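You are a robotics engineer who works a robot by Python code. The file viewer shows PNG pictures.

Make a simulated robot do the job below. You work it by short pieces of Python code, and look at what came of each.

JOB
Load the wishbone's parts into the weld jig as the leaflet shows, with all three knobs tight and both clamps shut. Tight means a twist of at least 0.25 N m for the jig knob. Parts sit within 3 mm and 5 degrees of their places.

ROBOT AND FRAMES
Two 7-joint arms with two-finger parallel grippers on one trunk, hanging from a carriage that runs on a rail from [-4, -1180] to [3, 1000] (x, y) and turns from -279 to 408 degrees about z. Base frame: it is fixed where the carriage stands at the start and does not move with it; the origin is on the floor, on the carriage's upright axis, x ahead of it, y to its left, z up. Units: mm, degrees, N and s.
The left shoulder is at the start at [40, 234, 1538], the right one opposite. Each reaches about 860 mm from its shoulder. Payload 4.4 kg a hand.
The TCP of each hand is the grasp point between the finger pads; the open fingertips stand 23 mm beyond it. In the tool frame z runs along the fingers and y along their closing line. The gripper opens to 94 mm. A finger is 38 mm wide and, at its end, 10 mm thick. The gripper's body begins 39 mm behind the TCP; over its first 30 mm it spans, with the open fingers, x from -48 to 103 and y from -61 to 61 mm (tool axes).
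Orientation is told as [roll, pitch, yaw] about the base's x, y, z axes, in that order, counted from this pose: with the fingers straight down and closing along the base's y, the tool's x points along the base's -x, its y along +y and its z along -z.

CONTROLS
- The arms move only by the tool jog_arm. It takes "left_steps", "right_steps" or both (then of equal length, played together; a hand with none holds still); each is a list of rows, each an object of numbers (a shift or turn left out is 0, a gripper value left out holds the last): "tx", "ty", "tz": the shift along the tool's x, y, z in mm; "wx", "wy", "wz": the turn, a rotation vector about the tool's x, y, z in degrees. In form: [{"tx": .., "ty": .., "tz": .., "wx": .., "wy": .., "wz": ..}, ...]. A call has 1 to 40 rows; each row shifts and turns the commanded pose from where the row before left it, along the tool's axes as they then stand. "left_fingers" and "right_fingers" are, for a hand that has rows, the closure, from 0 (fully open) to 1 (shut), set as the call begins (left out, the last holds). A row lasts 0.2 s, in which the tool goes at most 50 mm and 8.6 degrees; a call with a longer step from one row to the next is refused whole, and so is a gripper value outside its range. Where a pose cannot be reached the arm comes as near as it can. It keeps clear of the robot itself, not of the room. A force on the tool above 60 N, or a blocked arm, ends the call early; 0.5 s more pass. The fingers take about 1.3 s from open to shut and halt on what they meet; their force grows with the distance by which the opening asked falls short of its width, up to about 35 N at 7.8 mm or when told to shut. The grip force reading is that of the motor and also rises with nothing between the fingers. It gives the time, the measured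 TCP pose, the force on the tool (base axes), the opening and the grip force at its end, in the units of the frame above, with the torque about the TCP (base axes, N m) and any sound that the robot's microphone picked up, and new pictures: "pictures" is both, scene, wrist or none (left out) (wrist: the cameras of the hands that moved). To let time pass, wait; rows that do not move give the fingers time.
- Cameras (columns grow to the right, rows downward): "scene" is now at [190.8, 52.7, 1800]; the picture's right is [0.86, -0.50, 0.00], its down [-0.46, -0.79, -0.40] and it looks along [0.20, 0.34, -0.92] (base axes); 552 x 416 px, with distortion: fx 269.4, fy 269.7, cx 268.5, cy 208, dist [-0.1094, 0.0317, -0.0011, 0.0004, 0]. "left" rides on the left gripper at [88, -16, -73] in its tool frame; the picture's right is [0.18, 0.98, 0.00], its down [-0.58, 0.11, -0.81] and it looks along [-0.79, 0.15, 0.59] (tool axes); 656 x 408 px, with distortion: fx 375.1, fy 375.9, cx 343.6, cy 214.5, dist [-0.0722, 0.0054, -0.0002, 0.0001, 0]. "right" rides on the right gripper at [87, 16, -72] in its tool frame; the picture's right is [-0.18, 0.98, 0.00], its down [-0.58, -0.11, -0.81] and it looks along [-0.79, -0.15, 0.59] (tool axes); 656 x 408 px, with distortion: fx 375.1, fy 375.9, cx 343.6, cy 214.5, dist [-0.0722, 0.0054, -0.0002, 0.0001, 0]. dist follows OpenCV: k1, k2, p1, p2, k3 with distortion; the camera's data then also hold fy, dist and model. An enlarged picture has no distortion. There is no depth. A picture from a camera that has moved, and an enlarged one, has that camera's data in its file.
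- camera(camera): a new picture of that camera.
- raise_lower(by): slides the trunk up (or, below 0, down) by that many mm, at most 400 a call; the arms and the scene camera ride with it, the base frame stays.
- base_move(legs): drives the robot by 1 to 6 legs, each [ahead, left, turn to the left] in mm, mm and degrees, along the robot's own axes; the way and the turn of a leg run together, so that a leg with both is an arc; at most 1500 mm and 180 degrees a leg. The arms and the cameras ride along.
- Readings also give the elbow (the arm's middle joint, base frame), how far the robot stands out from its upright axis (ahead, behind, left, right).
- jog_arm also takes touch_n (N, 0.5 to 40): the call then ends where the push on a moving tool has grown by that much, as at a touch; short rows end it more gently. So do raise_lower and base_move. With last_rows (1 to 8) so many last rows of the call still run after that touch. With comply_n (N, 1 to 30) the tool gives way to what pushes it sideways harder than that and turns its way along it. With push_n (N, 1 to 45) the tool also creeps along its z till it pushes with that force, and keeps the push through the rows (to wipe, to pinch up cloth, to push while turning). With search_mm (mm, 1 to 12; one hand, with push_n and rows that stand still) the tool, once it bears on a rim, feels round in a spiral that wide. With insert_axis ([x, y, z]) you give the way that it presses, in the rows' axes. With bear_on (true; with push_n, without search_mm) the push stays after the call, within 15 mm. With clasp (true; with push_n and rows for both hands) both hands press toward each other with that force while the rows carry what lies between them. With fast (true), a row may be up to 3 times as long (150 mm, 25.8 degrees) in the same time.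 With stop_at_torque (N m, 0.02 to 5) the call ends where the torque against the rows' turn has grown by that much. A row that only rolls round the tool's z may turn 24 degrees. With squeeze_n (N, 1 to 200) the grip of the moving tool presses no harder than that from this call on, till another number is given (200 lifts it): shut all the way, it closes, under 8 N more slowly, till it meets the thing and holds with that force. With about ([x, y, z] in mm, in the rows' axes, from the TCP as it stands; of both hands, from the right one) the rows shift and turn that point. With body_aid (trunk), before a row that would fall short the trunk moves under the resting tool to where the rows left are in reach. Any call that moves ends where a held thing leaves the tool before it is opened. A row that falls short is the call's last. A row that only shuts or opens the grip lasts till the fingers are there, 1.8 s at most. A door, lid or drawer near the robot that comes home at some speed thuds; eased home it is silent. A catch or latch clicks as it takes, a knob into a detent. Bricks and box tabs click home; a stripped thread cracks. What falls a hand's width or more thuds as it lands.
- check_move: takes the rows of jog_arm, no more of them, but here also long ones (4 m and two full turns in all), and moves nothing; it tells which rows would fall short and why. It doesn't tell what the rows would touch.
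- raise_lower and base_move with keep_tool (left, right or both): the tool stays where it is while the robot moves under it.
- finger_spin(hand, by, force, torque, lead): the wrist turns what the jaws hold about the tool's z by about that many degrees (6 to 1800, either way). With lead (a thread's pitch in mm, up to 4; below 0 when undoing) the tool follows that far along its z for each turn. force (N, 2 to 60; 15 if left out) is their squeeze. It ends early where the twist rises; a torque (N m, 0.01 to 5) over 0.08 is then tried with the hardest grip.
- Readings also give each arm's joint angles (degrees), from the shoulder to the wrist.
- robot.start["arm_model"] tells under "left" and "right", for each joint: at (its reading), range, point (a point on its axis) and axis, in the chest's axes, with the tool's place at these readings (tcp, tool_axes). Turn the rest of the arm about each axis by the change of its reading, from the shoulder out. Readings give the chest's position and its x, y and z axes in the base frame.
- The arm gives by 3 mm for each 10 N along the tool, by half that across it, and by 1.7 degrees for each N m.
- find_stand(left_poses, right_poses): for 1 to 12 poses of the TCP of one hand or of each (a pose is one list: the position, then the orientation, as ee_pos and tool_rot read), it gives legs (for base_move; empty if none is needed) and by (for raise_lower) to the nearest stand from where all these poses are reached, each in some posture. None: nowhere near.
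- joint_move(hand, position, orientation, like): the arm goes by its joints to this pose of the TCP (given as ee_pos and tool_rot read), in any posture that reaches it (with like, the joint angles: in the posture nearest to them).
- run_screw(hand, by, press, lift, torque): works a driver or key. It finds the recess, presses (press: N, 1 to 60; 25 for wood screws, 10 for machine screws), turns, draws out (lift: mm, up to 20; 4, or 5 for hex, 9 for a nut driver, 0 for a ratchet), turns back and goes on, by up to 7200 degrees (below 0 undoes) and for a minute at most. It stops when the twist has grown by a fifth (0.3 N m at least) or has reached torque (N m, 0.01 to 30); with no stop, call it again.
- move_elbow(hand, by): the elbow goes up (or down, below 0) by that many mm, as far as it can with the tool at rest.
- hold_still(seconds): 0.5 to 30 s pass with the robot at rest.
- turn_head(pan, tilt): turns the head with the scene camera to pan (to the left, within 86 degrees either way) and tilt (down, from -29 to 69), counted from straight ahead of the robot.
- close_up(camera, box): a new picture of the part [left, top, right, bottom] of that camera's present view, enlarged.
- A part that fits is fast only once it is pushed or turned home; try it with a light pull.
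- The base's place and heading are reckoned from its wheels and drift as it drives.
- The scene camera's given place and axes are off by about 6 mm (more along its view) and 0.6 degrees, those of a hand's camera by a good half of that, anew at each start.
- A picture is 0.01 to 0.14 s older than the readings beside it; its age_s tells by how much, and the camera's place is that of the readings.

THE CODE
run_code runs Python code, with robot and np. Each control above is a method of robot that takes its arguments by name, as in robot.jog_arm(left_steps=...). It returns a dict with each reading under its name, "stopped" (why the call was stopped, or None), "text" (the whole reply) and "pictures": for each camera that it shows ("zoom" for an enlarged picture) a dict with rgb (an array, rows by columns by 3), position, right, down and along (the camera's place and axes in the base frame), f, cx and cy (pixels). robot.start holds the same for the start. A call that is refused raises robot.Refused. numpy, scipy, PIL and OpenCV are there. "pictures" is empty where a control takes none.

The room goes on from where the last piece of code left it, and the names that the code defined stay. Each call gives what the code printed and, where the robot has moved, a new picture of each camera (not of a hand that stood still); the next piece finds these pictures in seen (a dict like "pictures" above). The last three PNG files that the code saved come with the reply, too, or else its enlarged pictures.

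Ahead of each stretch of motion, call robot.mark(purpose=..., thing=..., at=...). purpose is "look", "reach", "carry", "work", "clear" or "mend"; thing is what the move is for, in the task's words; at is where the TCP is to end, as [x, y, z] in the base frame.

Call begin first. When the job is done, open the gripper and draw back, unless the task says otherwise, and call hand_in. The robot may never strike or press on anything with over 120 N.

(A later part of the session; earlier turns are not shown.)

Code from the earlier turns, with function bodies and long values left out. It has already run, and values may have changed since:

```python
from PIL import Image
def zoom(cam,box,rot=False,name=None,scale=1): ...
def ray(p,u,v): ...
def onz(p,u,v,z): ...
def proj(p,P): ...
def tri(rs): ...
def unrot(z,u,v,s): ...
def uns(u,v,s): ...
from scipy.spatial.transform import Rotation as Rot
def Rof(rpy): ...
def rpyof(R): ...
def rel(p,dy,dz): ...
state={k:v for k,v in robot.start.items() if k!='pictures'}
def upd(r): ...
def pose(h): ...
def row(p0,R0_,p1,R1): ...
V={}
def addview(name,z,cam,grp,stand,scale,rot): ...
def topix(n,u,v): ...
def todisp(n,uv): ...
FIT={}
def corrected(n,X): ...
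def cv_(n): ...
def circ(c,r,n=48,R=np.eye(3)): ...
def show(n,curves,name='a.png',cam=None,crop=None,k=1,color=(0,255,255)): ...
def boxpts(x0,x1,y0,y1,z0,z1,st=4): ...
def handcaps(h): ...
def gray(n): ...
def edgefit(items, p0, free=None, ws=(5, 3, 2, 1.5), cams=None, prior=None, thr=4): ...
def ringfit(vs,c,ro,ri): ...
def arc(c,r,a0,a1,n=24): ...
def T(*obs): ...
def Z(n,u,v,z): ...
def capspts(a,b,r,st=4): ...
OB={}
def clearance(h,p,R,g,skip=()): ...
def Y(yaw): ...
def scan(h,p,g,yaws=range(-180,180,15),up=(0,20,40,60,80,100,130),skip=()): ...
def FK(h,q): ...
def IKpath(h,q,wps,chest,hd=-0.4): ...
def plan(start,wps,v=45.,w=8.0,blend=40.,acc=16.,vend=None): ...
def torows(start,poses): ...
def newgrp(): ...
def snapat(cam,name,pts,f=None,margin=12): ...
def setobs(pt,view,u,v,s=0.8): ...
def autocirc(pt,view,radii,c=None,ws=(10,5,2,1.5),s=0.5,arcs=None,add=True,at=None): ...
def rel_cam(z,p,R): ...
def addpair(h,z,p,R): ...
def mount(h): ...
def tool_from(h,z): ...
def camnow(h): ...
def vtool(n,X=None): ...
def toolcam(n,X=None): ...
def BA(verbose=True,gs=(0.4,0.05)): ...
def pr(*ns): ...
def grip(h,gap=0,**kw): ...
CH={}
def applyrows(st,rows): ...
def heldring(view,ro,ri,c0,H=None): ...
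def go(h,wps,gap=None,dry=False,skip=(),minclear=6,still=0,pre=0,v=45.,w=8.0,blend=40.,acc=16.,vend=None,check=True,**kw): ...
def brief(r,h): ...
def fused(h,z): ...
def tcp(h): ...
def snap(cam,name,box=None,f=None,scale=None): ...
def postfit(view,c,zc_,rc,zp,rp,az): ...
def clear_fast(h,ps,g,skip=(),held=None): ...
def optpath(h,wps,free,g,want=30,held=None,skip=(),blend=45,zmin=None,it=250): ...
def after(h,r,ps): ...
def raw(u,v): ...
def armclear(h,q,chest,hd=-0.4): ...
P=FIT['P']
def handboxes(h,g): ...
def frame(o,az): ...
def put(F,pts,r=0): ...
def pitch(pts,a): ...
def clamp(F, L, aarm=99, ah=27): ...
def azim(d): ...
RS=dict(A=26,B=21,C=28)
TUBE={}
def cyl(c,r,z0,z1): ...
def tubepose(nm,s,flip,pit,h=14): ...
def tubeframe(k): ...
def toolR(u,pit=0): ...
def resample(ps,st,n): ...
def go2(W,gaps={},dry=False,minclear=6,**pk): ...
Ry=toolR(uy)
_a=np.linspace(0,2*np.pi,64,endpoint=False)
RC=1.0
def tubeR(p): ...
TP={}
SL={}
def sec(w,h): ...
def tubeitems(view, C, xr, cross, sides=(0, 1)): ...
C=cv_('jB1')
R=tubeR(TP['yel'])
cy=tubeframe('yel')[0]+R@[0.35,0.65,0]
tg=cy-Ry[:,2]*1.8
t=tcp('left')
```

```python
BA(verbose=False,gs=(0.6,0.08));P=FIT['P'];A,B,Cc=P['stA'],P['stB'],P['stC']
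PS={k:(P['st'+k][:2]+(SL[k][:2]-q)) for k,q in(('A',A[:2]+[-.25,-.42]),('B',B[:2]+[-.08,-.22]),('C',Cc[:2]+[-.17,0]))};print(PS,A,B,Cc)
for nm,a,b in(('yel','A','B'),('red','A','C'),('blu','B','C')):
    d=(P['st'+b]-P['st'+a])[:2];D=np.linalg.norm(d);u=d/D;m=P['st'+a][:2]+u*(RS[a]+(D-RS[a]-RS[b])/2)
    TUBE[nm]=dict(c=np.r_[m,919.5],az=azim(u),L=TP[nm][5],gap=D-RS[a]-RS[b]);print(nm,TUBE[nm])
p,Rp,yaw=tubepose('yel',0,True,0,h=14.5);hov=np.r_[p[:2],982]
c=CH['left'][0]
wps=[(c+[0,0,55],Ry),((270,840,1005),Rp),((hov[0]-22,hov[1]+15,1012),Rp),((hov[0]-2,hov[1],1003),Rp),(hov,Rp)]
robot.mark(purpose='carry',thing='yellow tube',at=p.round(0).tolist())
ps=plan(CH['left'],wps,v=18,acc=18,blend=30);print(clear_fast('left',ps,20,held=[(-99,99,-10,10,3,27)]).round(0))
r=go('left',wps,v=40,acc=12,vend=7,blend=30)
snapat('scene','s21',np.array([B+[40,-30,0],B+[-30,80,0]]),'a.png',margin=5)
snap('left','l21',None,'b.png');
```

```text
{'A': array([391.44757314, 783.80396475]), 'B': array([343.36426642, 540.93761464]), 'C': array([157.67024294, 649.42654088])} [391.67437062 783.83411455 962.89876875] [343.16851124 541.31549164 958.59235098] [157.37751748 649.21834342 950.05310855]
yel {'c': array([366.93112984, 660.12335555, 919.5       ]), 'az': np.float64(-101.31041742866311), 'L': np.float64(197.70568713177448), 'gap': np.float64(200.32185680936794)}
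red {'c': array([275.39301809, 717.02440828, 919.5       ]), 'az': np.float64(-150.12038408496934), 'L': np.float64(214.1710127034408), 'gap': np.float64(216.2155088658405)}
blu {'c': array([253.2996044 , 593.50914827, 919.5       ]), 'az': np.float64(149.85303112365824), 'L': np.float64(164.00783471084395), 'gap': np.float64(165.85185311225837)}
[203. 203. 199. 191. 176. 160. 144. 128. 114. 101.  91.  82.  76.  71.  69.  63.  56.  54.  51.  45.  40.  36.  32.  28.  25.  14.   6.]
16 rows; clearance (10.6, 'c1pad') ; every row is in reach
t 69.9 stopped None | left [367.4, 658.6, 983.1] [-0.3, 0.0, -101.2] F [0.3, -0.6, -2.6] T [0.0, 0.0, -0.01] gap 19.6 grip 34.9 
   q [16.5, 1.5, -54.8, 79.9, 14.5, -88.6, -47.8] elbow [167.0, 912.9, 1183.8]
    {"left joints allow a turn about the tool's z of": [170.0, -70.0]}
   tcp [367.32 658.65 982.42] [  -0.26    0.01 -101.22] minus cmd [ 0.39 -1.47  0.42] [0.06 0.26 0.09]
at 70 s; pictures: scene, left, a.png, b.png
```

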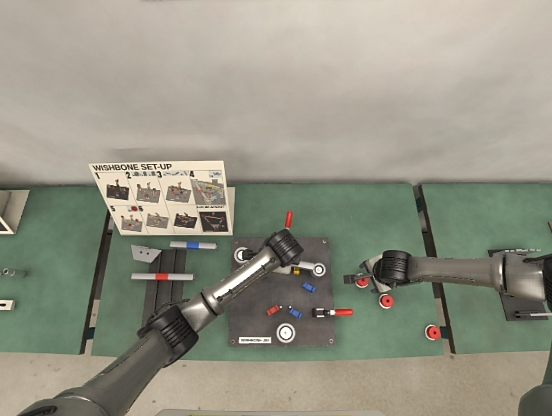

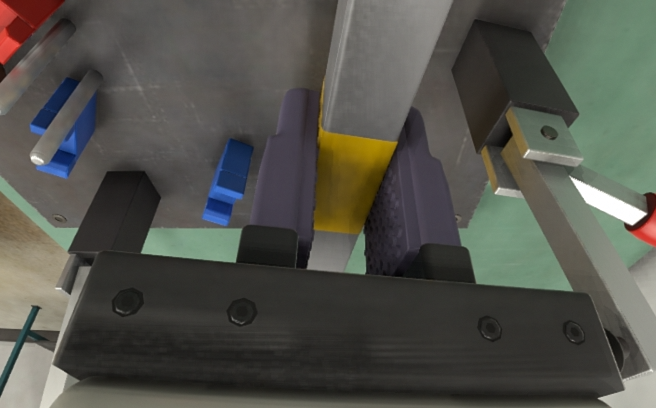

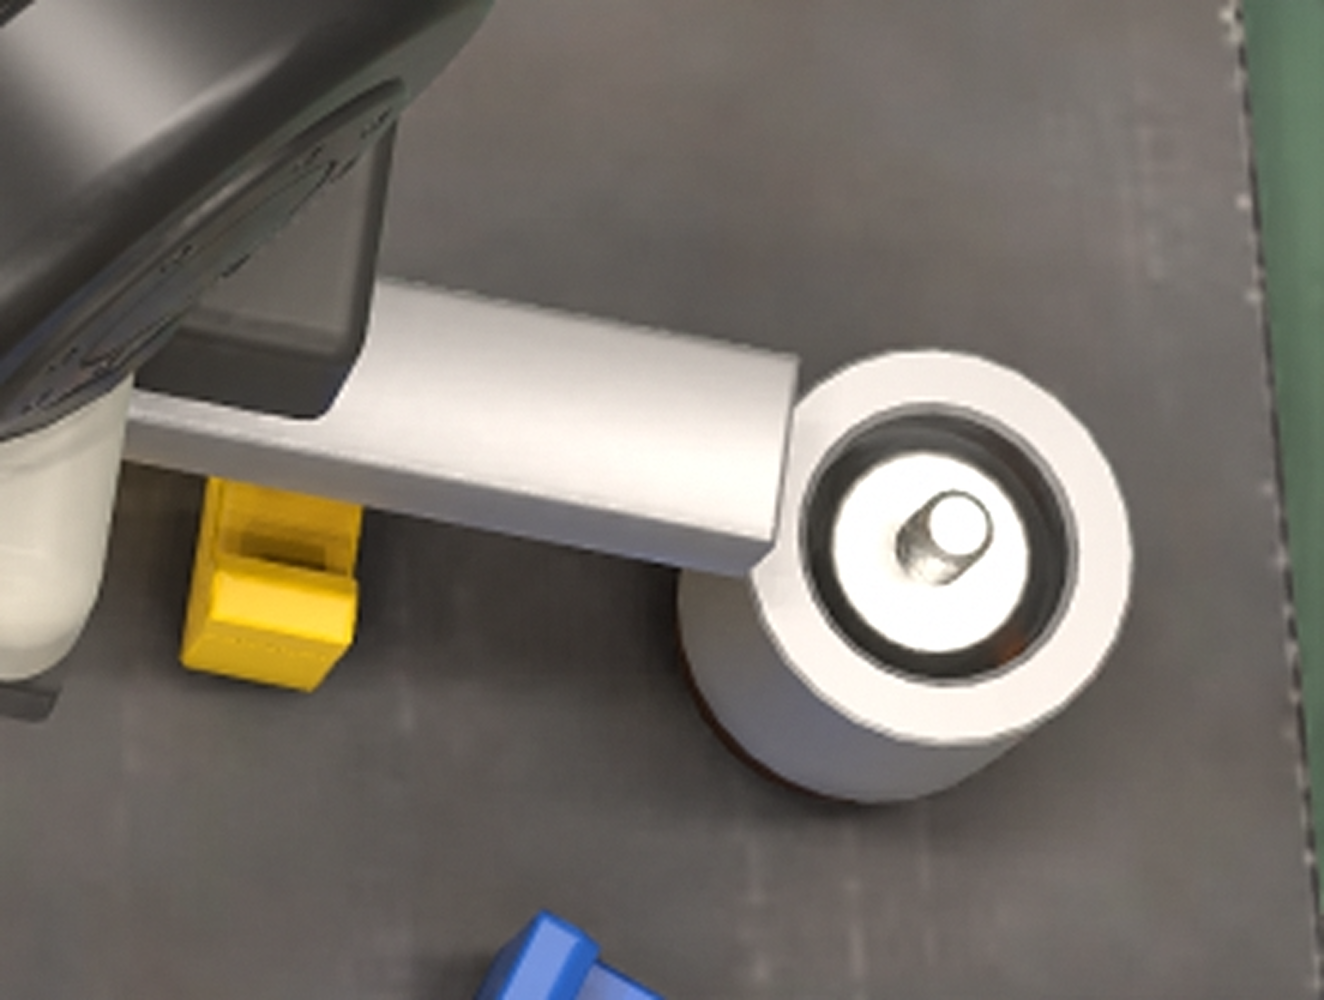

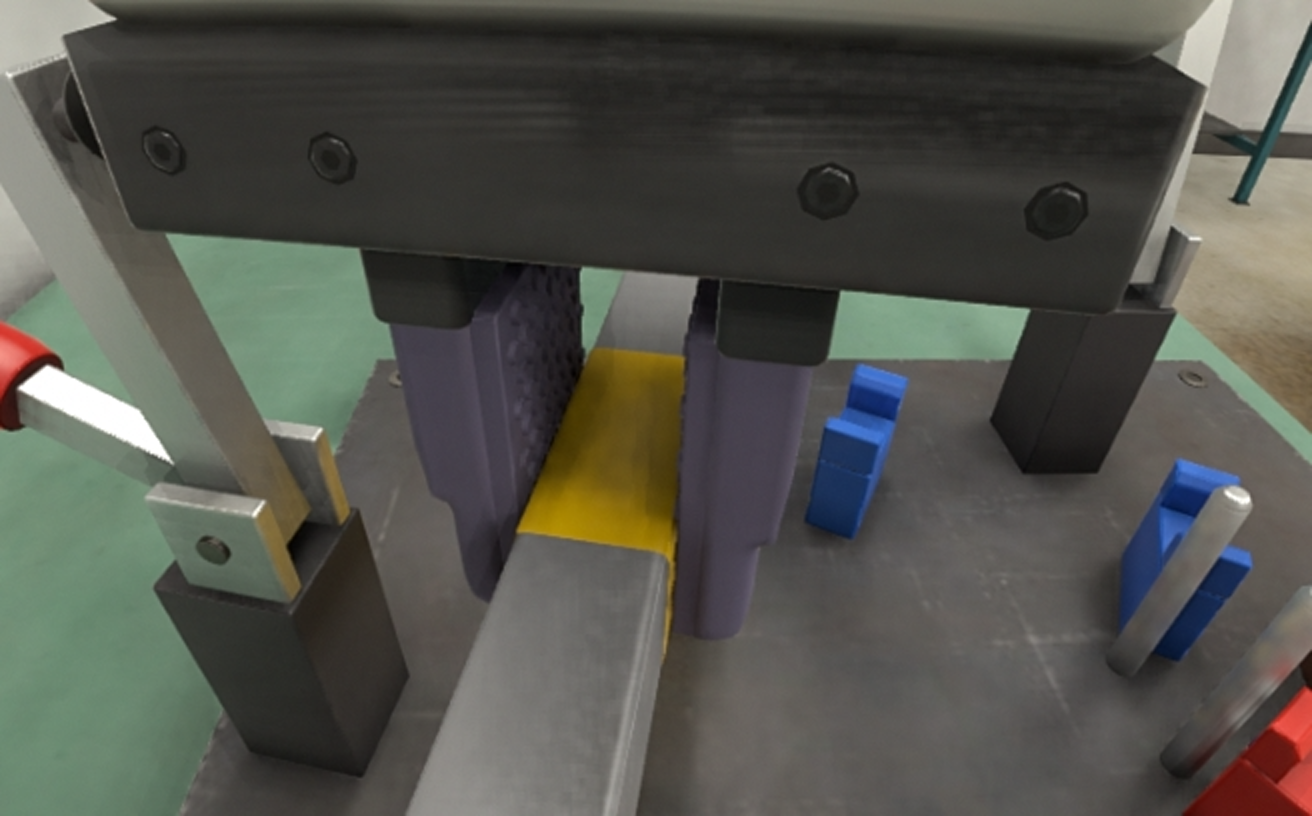

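```python
def inF(nm,Q):
    F=frame(TUBE[nm]['c'],TUBE[nm]['az']);return ((np.atleast_2d(Q)-F[0])@F[1]).round(2)
zt=tcp('left')[0][2]-3
print('ends',inF('yel',[Z('s21',799,357,zt),Z('s21',775,540,zt),Z('s21',749,572,zt-24)]),'half L',TUBE['yel']['L']/2,'half gap',TUBE['yel']['gap']/2)
print('long edges',inF('yel',[Z('s21',400,281,zt),Z('s21',400,462,zt),Z('s21',400,512,zt-24)]))
print('stud',inF('yel',[Z('s21',959,523,B[2]),B]))
print('sleeve edge',inF('yel',[Z('s21',1131,560,944.5),Z('s21',940,350,944.5),Z('s21',940,743,944.5)]))
print('tcp',inF('yel',tcp('left')[0]),'cmd',inF('yel',CH['left'][0]))
snapat('scene','s21b',np.array([A+[40,30,0],A+[-40,-70,0]]),'a.png',margin=5)
snap('left','l21a',[0,60,120,240],'b.png');snap('left','l21b',[440,80,656,260]);
```

```text
ends [[100.11  10.    59.9 ]
 [100.11  -8.87  59.9 ]
 [100.95  -8.5   35.9 ]] half L 98.85284356588724 half gap 100.16092840468397
long edges [[58.59 10.05 59.9 ]
 [61.35 -8.36 59.9 ]
 [64.08 -9.24 35.9 ]]
stud [[121.44   0.19  39.1 ]
 [121.16  -0.    39.09]]
sleeve edge [[142.02   2.37  25.  ]
 [119.31  20.57  25.  ]
 [124.35 -20.44  25.  ]]
tcp [[ 1.37  0.67 62.92]] cmd [[ 0.89  0.43 63.28]]
at 70 s; pictures: a.png, b.png
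```

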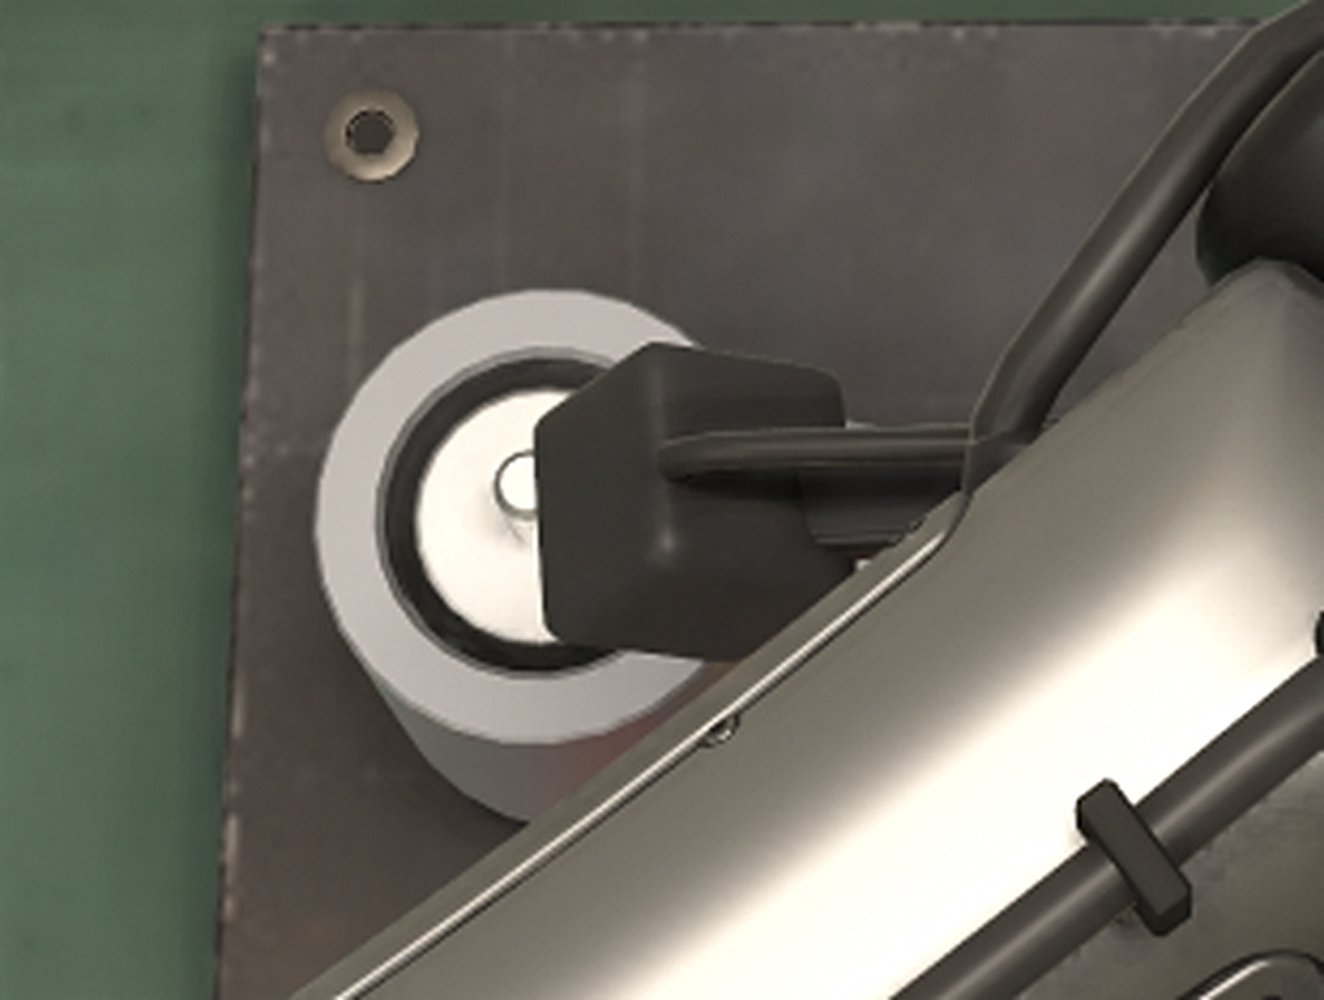

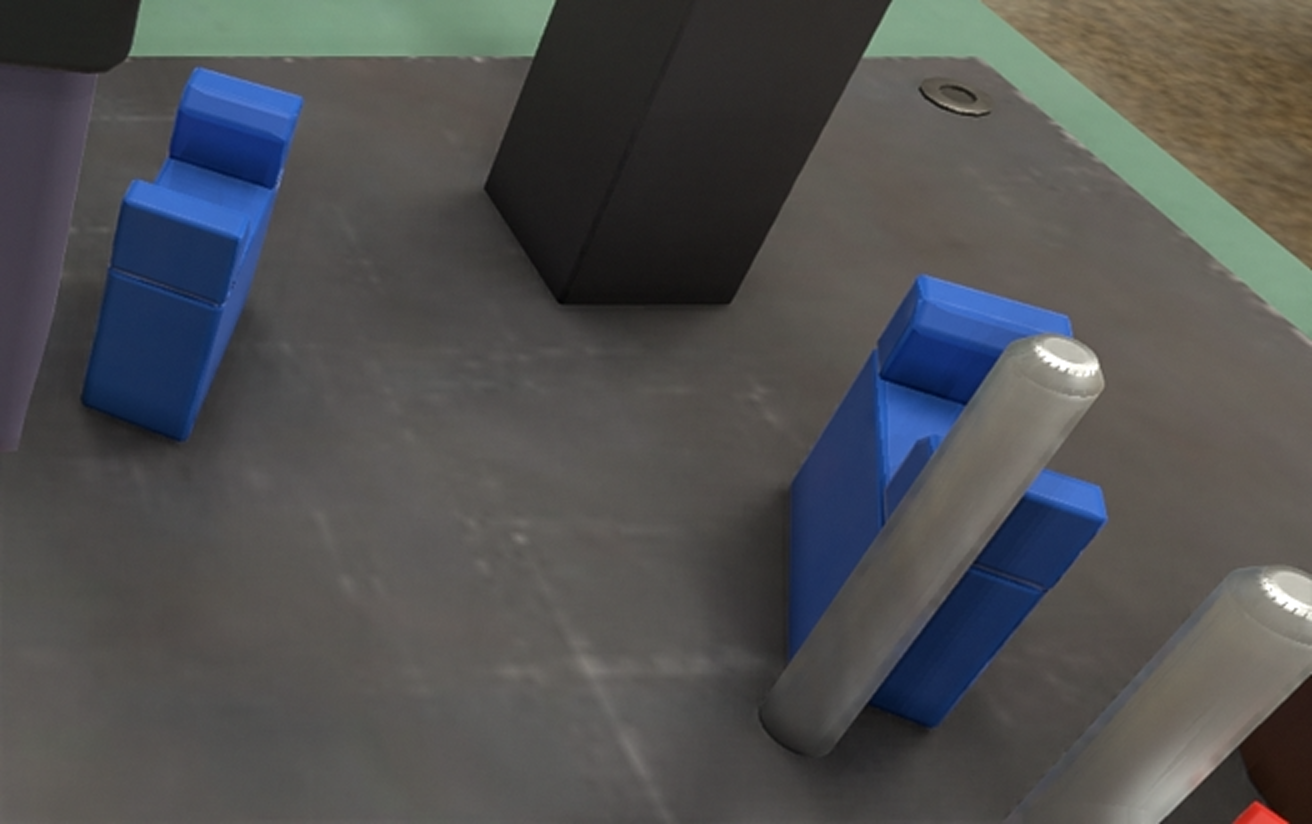

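```python
setobs('pinR','l21a',1064,354,2);setobs('bNR','l21a',955,97,2)
F=frame(TUBE['yel']['c'],TUBE['yel']['az']);c=CH['left'][0]+F[1]@[-1.25,-0.4,0]
r=go('left',[(c+[0,0,-3],Rp),((c[0],c[1],931),Rp)],v=8,acc=4,blend=1,touch_n=7,check=False,minclear=3)
snapat('scene','s22',np.array([B+[40,-30,0],B+[-30,80,0]]),'a.png',margin=5);
```

```text
9 rows; clearance (10.5, 'c1pad') ; unchecked
t 72.8 stopped stopped in row 9 (left hand): the force on the tool changed by as much as was asked; the commanded pose now li | left [365.9, 661.4, 934.4] [0.2, 0.1, -101.2] F [0.7, -0.6, -2.5] T [-0.01, -0.02, -0.02] gap 19.6 grip 34.7 
   q [16.5, 0.0, -55.5, 69.9, 13.6, -79.6, -49.0] elbow [167.0, 904.8, 1183.5]
    {"left joints allow a turn about the tool's z of": [160.0, -70.0]}
   tcp [366.12 660.68 933.9 ] [   0.2     0.07 -101.22] minus cmd [-0.92  0.21  0.02] [ 0.03 -0.21  0.09]
at 73 s; pictures: scene, left, a.png
```

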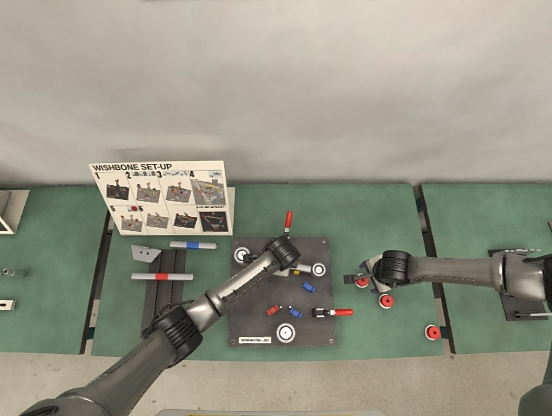

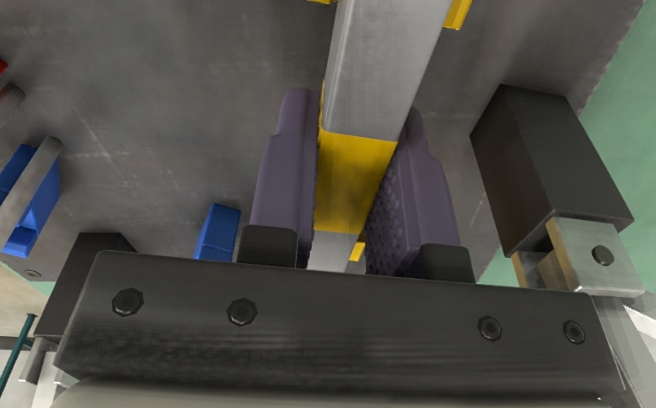

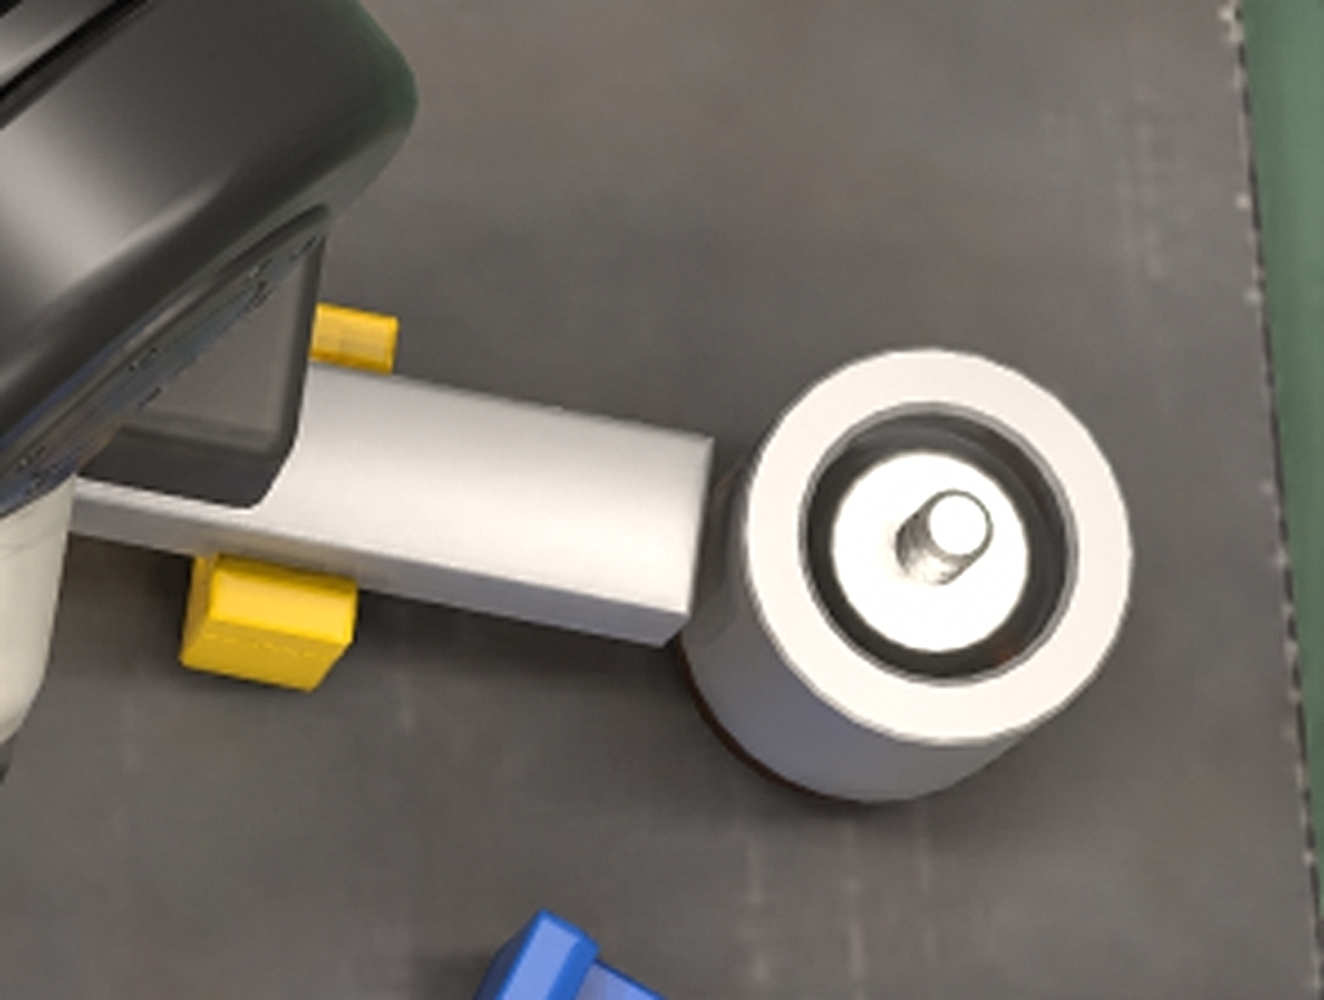

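```python
print('yellow end',inF('yel',[Z('s22',713,438,931.5),Z('s22',690,611,931.5)]))
robot.mark(purpose='clear',thing='yellow tube',at=[367,660,934])
r=grip('left',35)
print('rack corner',T(('s2f',836,107),('bL1',443,703)),'rail',T(('s2f',738,101),('bL1',252,641)))
def tubeob(nm):
    F=frame(TUBE[nm]['c'],TUBE[nm]['az']);L=TUBE[nm]['L'];OB['t'+nm]=put(F,boxpts(-L/2,L/2,-10,10,-12,12))
cb,ub,Lb=tubeframe('blu');ub[2]=0
pB,RB,_=tubepose('blu',-12,True,-15,h=19.5);print(pB,rpyof(RB),RB.round(2))
# the same hand-to-tube relation at the pick
Fp=frame(TUBE['blu']['c'],TUBE['blu']['az']);Fk=frame(cb-[0,0,12],azim(-ub))
def xfer(F1,F2,p,R): Q=F2[1]@F1[1].T;return F2[0]+Q@(p-F1[0]),Q@R
pk,Rk=xfer(Fp,Fk,pB,RB);print(pk,rpyof(Rk),Rk.round(2))
c=CH['left'][0]
wps=[(c+[-1,0,62],Rp),((365,760,1015),Rp),(pk+[-8,-10,95],Rk),(pk+[0,0,48],Rk)]
ps=go('left',wps,dry=True,vend=8,blend=35);print([clearance('left',p_,R_,35)[0] for p_,R_ in ps])
```

```text
yellow end [[98.15  9.09 12.  ]
 [98.22 -9.65 12.  ]]
t 73.5 stopped None | left [365.9, 661.5, 934.4] [0.2, 0.0, -101.3] F [-0.5, 0.6, 0.6] T [-0.01, 0.01, -0.02] gap 34.5 grip 0.0 
   q [16.5, 0.0, -55.5, 69.9, 13.6, -79.6, -49.0] elbow [167.0, 904.8, 1183.5]
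    {'left_mean force': [0.01, 0.19, -0.77], 'right_mean force': [0.08, 0.36, 0.3], "left joints allow a turn about the tool's z of": [160.0, -70.0]}
rack corner (array([427.7, 993.5, 861.6]), array([0., 0.])) rail (array([ 428.3, 1028.4,  870. ]), array([0.2, 0.2]))
[263.67648452 587.48251084 939.        ] [  0.         -15.         149.85303112] [[ 0.84 -0.5  -0.22]
 [-0.49 -0.86  0.13]
 [-0.26  0.   -0.97]]
[440.46566614 977.14053811 891.58941501] [  0.         -15.         -92.73897239] [[ 0.05  1.   -0.01]
 [ 0.96 -0.05 -0.26]
 [-0.26  0.   -0.97]]
14 rows; clearance (10.8, 'c1pad') ; every row is in reach
[10.8, 11.2, 17.2, 36.0, 28.3, 24.4, 35.1, 56.5, 89.7, 88.7, 75.7, 63.0, 54.8, 51.3]
at 74 s; pictures: scene, left
```

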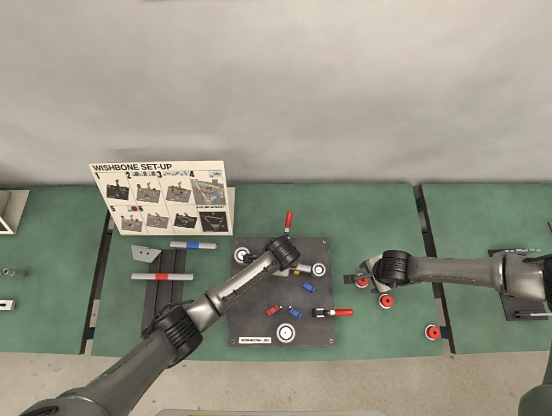

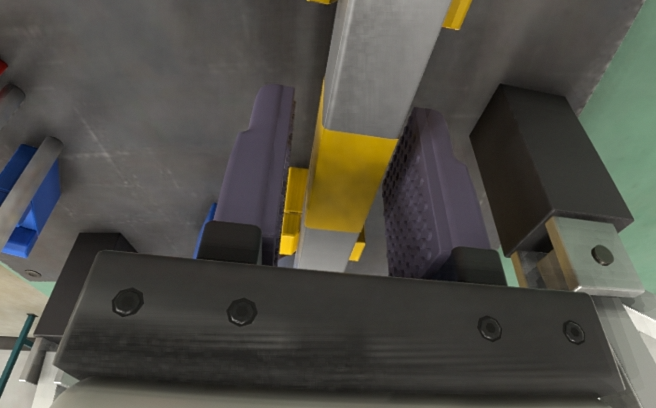

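```python
tubeob('yel')
def chain(h,wl):
    rows=torows(CH[h],wl);print(robot.check_move(**{h+'_steps':rows})['text'])
    ch=np.array(state['chest position']);o=IKpath(h,state[h+'_joint angles'],wl,ch)
    for (q,e),(p,R) in zip(o,wl): print(np.round(p),rpyof(R).round(0),q,e,armclear(h,q,ch))
def rotz(R,a): return Rot.from_euler('z',a,degrees=True).as_matrix()@R
nB=np.array([0.5,0.866,0])
carry=[(pk+[0,0,70],Rk),(np.array([370,860,1020.]),rotz(Rk,-30)),(np.array([300,720,1025.]),rotz(Rk,-90)),(pB+nB*22+[0,0,70],RB),(pB+nB*0+[0,0,62],RB),(pB+[0,0,43],RB)]
chain('left',wps+[(pk,Rk)]+carry+[(pB,RB)])
```

```text
every row is in reach
[366. 660. 996.] [   0.    0. -101.] [ 17.   2. -55.  83.  15. -91. -47.] [ 167.  919. 1184.] (94, 'c1pad')
[ 365  760 1015] [   0.    0. -101.] [ 13.  15. -50.  97.  20. -94. -51.] [ 148. 1005. 1185.] (141, 'c1pad')
[432. 967. 987.] [  0. -15. -93.] [ 12.  32. -31.  84.  49. -75. -73.] [ 137. 1117. 1225.] (153, 'leaflet')
[440. 977. 940.] [  0. -15. -93.] [ 14.  29. -32.  73.  49. -69. -80.] [ 150. 1098. 1219.] (123, 'leaflet')
[440. 977. 892.] [  0. -15. -93.] [ 16.  25. -33.  60.  49. -63. -86.] [ 164. 1072. 1211.] (98, 'leaflet')
[440. 977. 962.] [  0. -15. -93.] [ 13.  31. -31.  77.  49. -72. -77.] [ 146. 1108. 1223.] (135, 'leaflet')
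[ 370.  860. 1020.] [   0.  -15. -123.] [ 13.  30. -43.  99.  45. -85. -82.] [ 141. 1100. 1217.] (195, 'slA_')
[ 300.  720. 1025.] [  0. -15. 177.] [  24.   17.  -69.   97.   42.  -96. -114.] [ 203. 1013. 1208.] (135, 'c1pad')
[ 275.  607. 1009.] [  0. -15. 150.] [  29.   -0.  -81.   81.   40.  -96. -132.] [ 231.  899. 1214.] (98, 'c2pad')
[ 264.  587. 1001.] [  0. -15. 150.] [  28.   -3.  -82.   77.   39.  -95. -131.] [ 224.  880. 1213.] (79, 'c2pad')
[264. 587. 982.] [  0. -15. 150.] [  28.   -4.  -83.   74.   39.  -92. -133.] [ 220.  875. 1212.] (69, 'c2pad')
[264. 587. 939.] [  0. -15. 150.] [  27.   -6.  -84.   64.   38.  -85. -136.] [ 211.  860. 1210.] (45, 'c2pad')
at 74 s; pictures: scene
```

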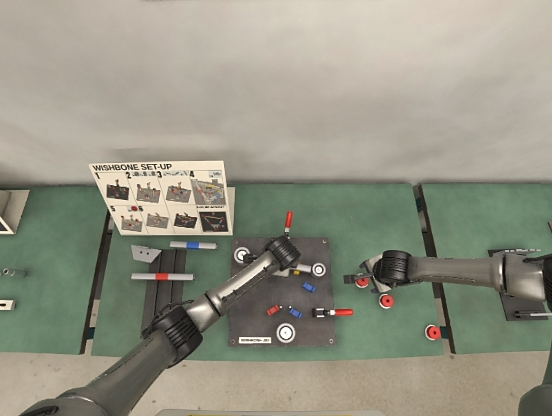

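```python
robot.mark(purpose='reach',thing='blue tube',at=pk.round(0).tolist())
r=go('left',wps,vend=8,blend=35,check=False)
snap('left','l23',[200,0,490,290])
def topcurves(c,az,rise,L):
    R=Rot.from_euler('ZY',[az,-rise],degrees=True).as_matrix()
    return [c+boxpts(-L/2,L/2,-9.7,9.7,0,0.01,3)@R.T,c+boxpts(-22,22,-9.7,9.7,0,0.01,3)@R.T]
show('l23',topcurves(cb,azim(ub),0,Lb),'a.png')
```

```text
14 rows; clearance (7.1, 'tyel') ; unchecked
t 76.8 stopped None | left [440.1, 976.4, 939.0] [-0.1, -15.0, -92.6] F [0.3, -0.7, 0.2] T [0.01, -0.01, 0.02] gap 34.5 grip 0.1 
   q [13.8, 29.4, -32.6, 72.7, 49.4, -68.6, -79.1] elbow [151.9, 1100.7, 1219.7]
    {"left joints allow a turn about the tool's z of": [100.0, -280.0]}
   tcp [439.52 976.97 939.29] [ -0.02 -14.98 -92.67] minus cmd [-0.95 -0.17 -0.3 ] [0.02 0.02 0.06]
at 77 s; pictures: scene, left, a.png
```

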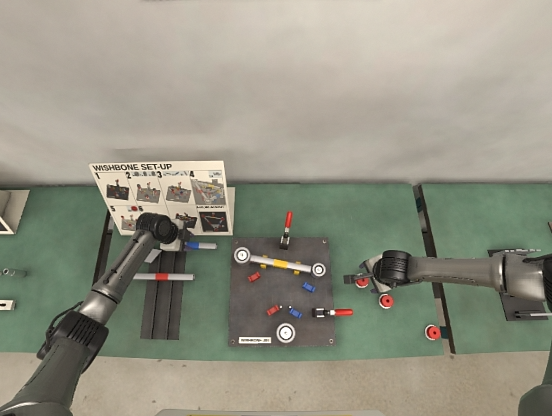

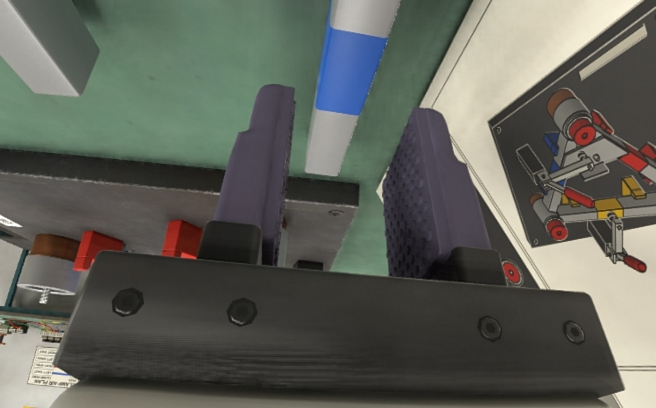

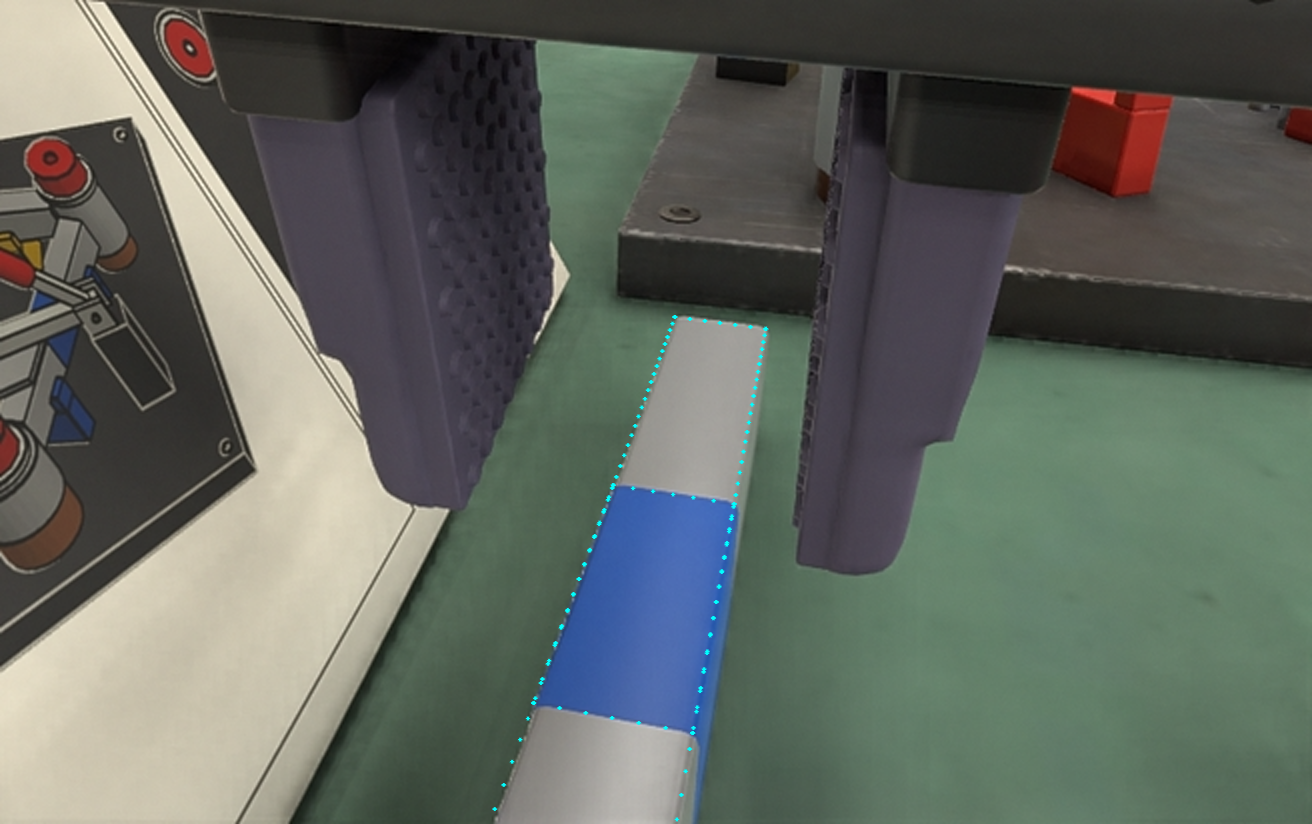

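```python
setobs('bFL','l23',680,213,1.2);setobs('blu3','l23',677,317,1.2);setobs('blu4','l23',766,327,1.2)
r=go('left',[(pk+[-0.2,0,0],Rk)],v=22,acc=12,vend=6,check=False)
r=grip('left')
snap('left','l24',[200,0,490,290])
t=tcp('left');print('tube top centre from tcp',(cb-t[0]).round(2))
show('l24',topcurves(cb,azim(ub),0,Lb),'a.png',k=.7)
carry=[(CH['left'][0]+[0,0,70],Rk),(np.array([365,860,1020.]),rotz(Rk,-35)),(np.array([290,715,1022.]),rotz(Rk,-100)),(pB+nB*22+[0,0,72],RB),(pB+nB*2+[0,0,62],RB),(pB+[0,0,41],RB)]
pts=(boxpts(-82,82,-10,10,-12,12,40)@Fp[1].T+Fp[0]-pB)@RB
def heldclear(ps,pts,skip=()):
    O=np.concatenate([O for n,O in OB.items() if n not in skip]);from scipy.spatial import cKDTree;T_=cKDTree(O[:,:3]);out=[]
    for p,R in ps:
        d,i=T_.query(p+pts@R.T);out.append((d-O[i,3]).min())
    return np.round(out)
pts=(boxpts(-82,82,-10,10,-12,12,4)@Fp[1].T+Fp[0]-pB)@RB
ps=plan(CH['left'],carry,v=18,w=3.2,acc=18,blend=30);print(clear_fast('left',ps,20).round(0));print(heldclear(ps,pts))
```

```text
5 rows; clearance (28.9, 'leaflet') ; unchecked
t 78.1 stopped None | left [439.7, 975.6, 891.0] [-0.1, -15.0, -92.6] F [-0.8, 0.3, 0.3] T [0.02, -0.03, -0.01] gap 34.5 grip 0.0 
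   q [15.9, 25.2, -33.7, 60.3, 49.7, -62.2, -85.4] elbow [162.9, 1074.9, 1213.0]
    {"left joints allow a turn about the tool's z of": [90.0, -300.0]}
   tcp [440.01 976.44 891.35] [ -0.05 -15.01 -92.67] minus cmd [-0.25 -0.7  -0.24] [-0.    0.05  0.05]
t 78.9 stopped None | left [440.0, 975.5, 891.1] [-0.1, -15.0, -92.6] F [0.5, 0.7, -0.3] T [-0.01, 0.0, 0.05] gap 19.8 grip 35.5 
   q [15.9, 25.2, -33.7, 60.3, 49.7, -62.2, -85.4] elbow [162.9, 1074.9, 1213.0]
    {'left_mean force': [-0.14, 0.13, 0.1], 'right_mean force': [-0.22, -0.17, -0.34], "left joints allow a turn about the tool's z of": [90.0, -300.0]}
tube top centre from tcp [ -0.41 -11.13  -7.39]
[ 39.  48.  58.  67.  75.  84.  92. 100.  93.  82.  73.  65.  60.  58.  57.  57.  55.  52.  49.  47.  46.  45.  45.  46.  48.  51.  54.  57.  60.  63.  66.
  69.  72.  69.  58.  45.  33.  25.  24.  32.  44.  28.  13.   8.  10.]
[45. 53. 62. 71. 68. 58. 47. 35. 25. 21. 23. 29. 36. 43. 48. 50. 51. 50. 49. 47. 45. 43. 41. 40. 33. 29. 27. 27. 28. 30. 35. 42. 46. 52. 59. 58. 57. 48. 42.
 40. 38. 37. 25. 17.  5.]
at 79 s; pictures: scene, left, a.png
```

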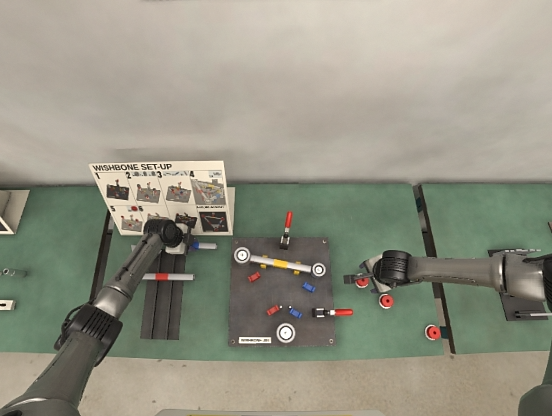

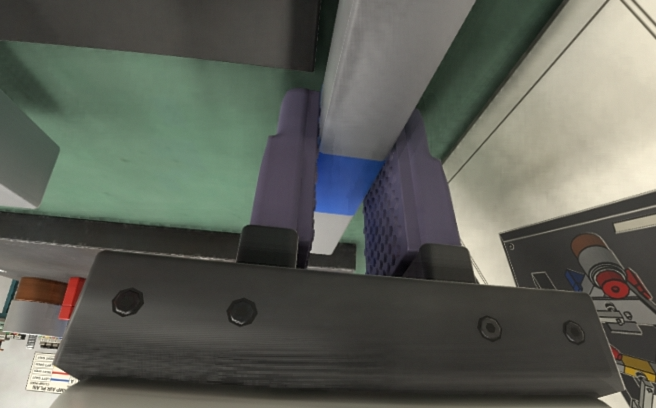

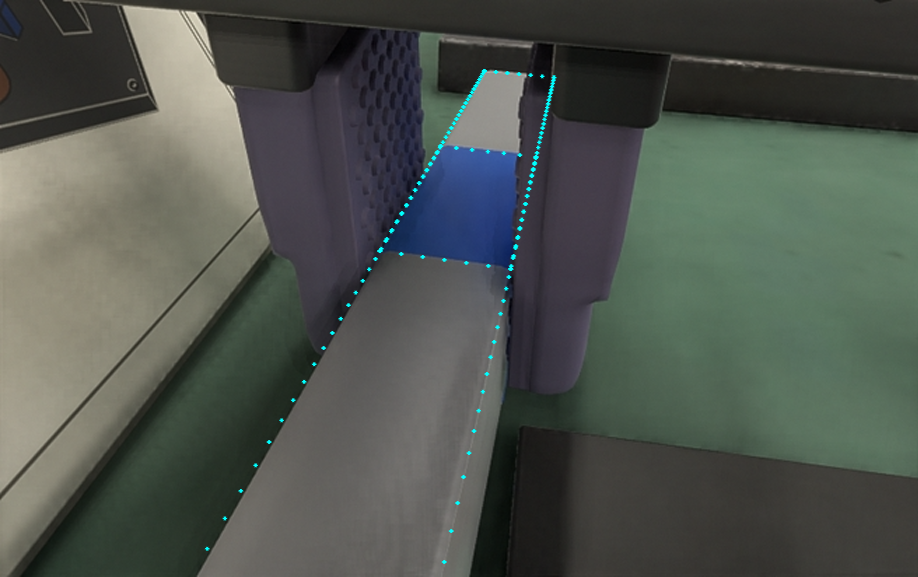

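```python
pB,RB,_=tubepose('blu',-11.1,True,-15,h=19.4)
carry=[(CH['left'][0]+[0,0,80],Rk),(np.array([362,860,1022.]),rotz(Rk,-35)),(np.array([290,715,1022.]),rotz(Rk,-100)),(pB+nB*24+[0,0,72],RB),(pB+nB*1+[0,0,57],RB),(pB+[0,0,42],RB)]
robot.mark(purpose='carry',thing='blue tube',at=pB.round(0).tolist())
r=go('left',carry,v=42,acc=12,vend=6,blend=30)
snapat('scene','s25',np.array([Cc+[-32,35,-14],Cc+[65,-55,0]]),'a.png',margin=5)
snap('left','l25',[200,0,490,290]);
```

```text
23 rows; clearance (6.8, 'c2pad') ; every row is in reach
t 83.8 stopped None | left [264.2, 587.5, 980.6] [-0.1, -14.9, 150.0] F [0.2, 0.7, -2.5] T [-0.03, 0.01, -0.01] gap 19.8 grip 35.1 
   q [27.7, -3.6, -82.8, 73.6, 38.4, -92.1, -132.3] elbow [222.0, 875.4, 1211.4]
    {"left joints allow a turn about the tool's z of": [50.0, -100.0]}
   tcp [264.01 588.07 981.28] [ -0.11 -14.96 150.1 ] minus cmd [1.11 0.14 0.38] [ 0.07 -0.09  0.22]
at 84 s; pictures: scene, left, a.png
```

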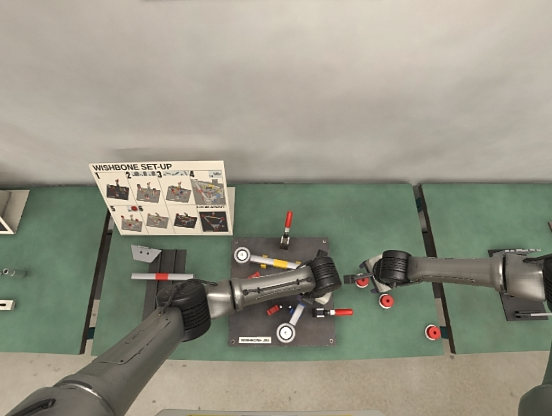

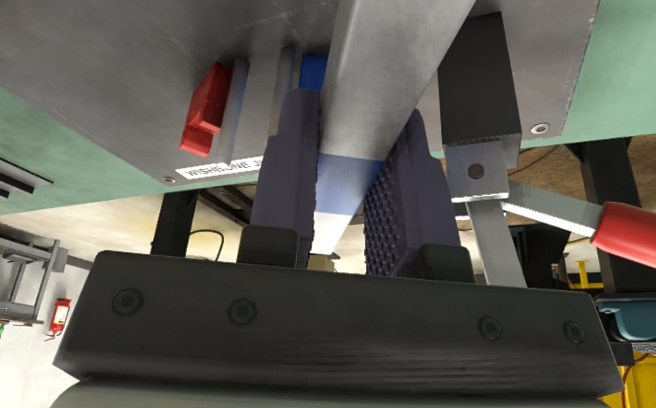

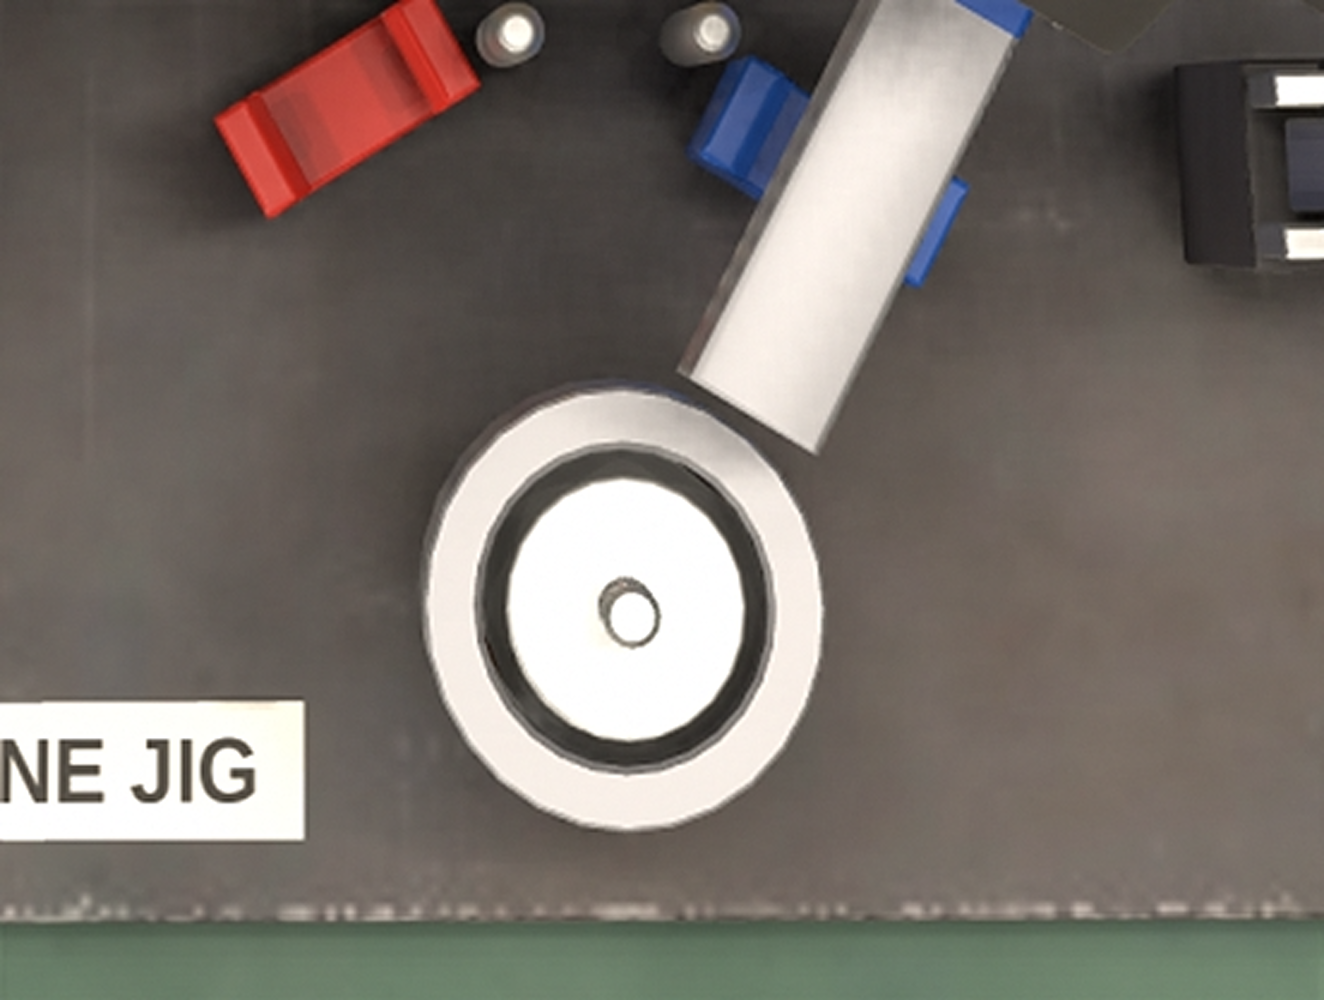

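```python
zt=tcp('left')[0][2]-7.4
print('ends',inF('blu',[Z('s25',694,379,zt),Z('s25',817,455,zt),Z('s25',679,371,zt-24)]),'half L',TUBE['blu']['L']/2,'half gap',TUBE['blu']['gap']/2)
print('long edges',inF('blu',[Z('s25',879,0,zt),Z('s25',1019,38,zt),Z('s25',858,0,zt-24)]))
print('stud',inF('blu',[Z('s25',632,617,Cc[2]),Cc]),'sleeves',inF('blu',[np.r_[PS['C'],0],np.r_[PS['B'],0],B]))
print('cradle ears',inF('blu',[Z('s25',968,187,919),Z('s25',919,287,919),Z('s25',750,57,919),Z('s25',699,158,919)]))
print('tcp',inF('blu',tcp('left')[0]),'cmd',inF('blu',CH['left'][0]))
Image.fromarray(np.vstack([V[v]['z']['rgb'][::-1,::-1][:200] for v in('l24','l25')])).save('a.png')
```

```text
ends [[80.68 -8.29 54.4 ]
 [80.67 10.43 54.4 ]
 [80.76 -8.83 30.4 ]] half L 82.00391735542198 half gap 82.92592655612918
long edges [[25.82 -8.82 54.4 ]
 [20.6  10.12 54.4 ]
 [25.69 -9.59 30.4 ]]
stud [[111.02   0.19  30.6 ]
 [110.93  -0.    30.55]] sleeves [[ 110.78   -0.33 -919.5 ]
 [-104.28    0.23 -919.5 ]
 [-103.93   -0.     39.09]]
cradle ears [[ 38.24  18.17  -0.5 ]
 [ 53.75  18.16  -0.5 ]
 [ 38.37 -17.49  -0.5 ]
 [ 54.24 -17.52  -0.5 ]]
tcp [[-11.99  -0.68  61.78]] cmd [[-11.68  -0.44  62.14]]
at 84 s; pictures: a.png
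```

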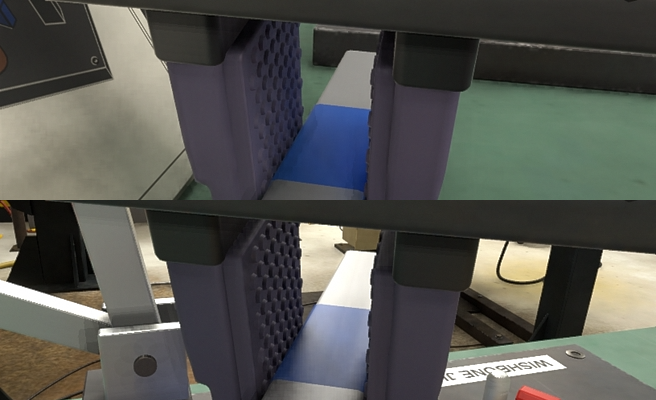

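```python
F=frame(TUBE['blu']['c'],TUBE['blu']['az']);c=CH['left'][0]+F[1]@[1.15,-0.1,0];R_=rotz(CH['left'][1],-0.3)
r=go('left',[(c+[0,0,-2.5],R_),((c[0],c[1],935.5),R_)],v=8,acc=4,blend=1,touch_n=7,check=False,minclear=3)
snapat('scene','s26',np.array([Cc+[-32,35,-14],Cc+[65,-55,0]]),'a.png',margin=5);
```

```text
8 rows; clearance (6.2, 'c2arm') ; unchecked
t 86.6 stopped stopped in row 8 (left hand): the force on the tool changed by as much as was asked; the commanded pose now li | left [262.3, 587.8, 939.1] [-0.2, -14.9, 149.6] F [-0.3, 0.0, -1.5] T [0.0, -0.06, 0.03] gap 19.8 grip 35.9 
   q [26.5, -5.7, -84.1, 64.5, 37.4, -85.4, -135.9] elbow [210.5, 863.9, 1209.8]
    {"left joints allow a turn about the tool's z of": [40.0, -80.0]}
   tcp [262.79 588.68 939.93] [ -0.13 -14.9  149.63] minus cmd [ 0.12 -0.01 -0.02] [ 0.03 -0.12 -0.05]
at 87 s; pictures: scene, left, a.png
```

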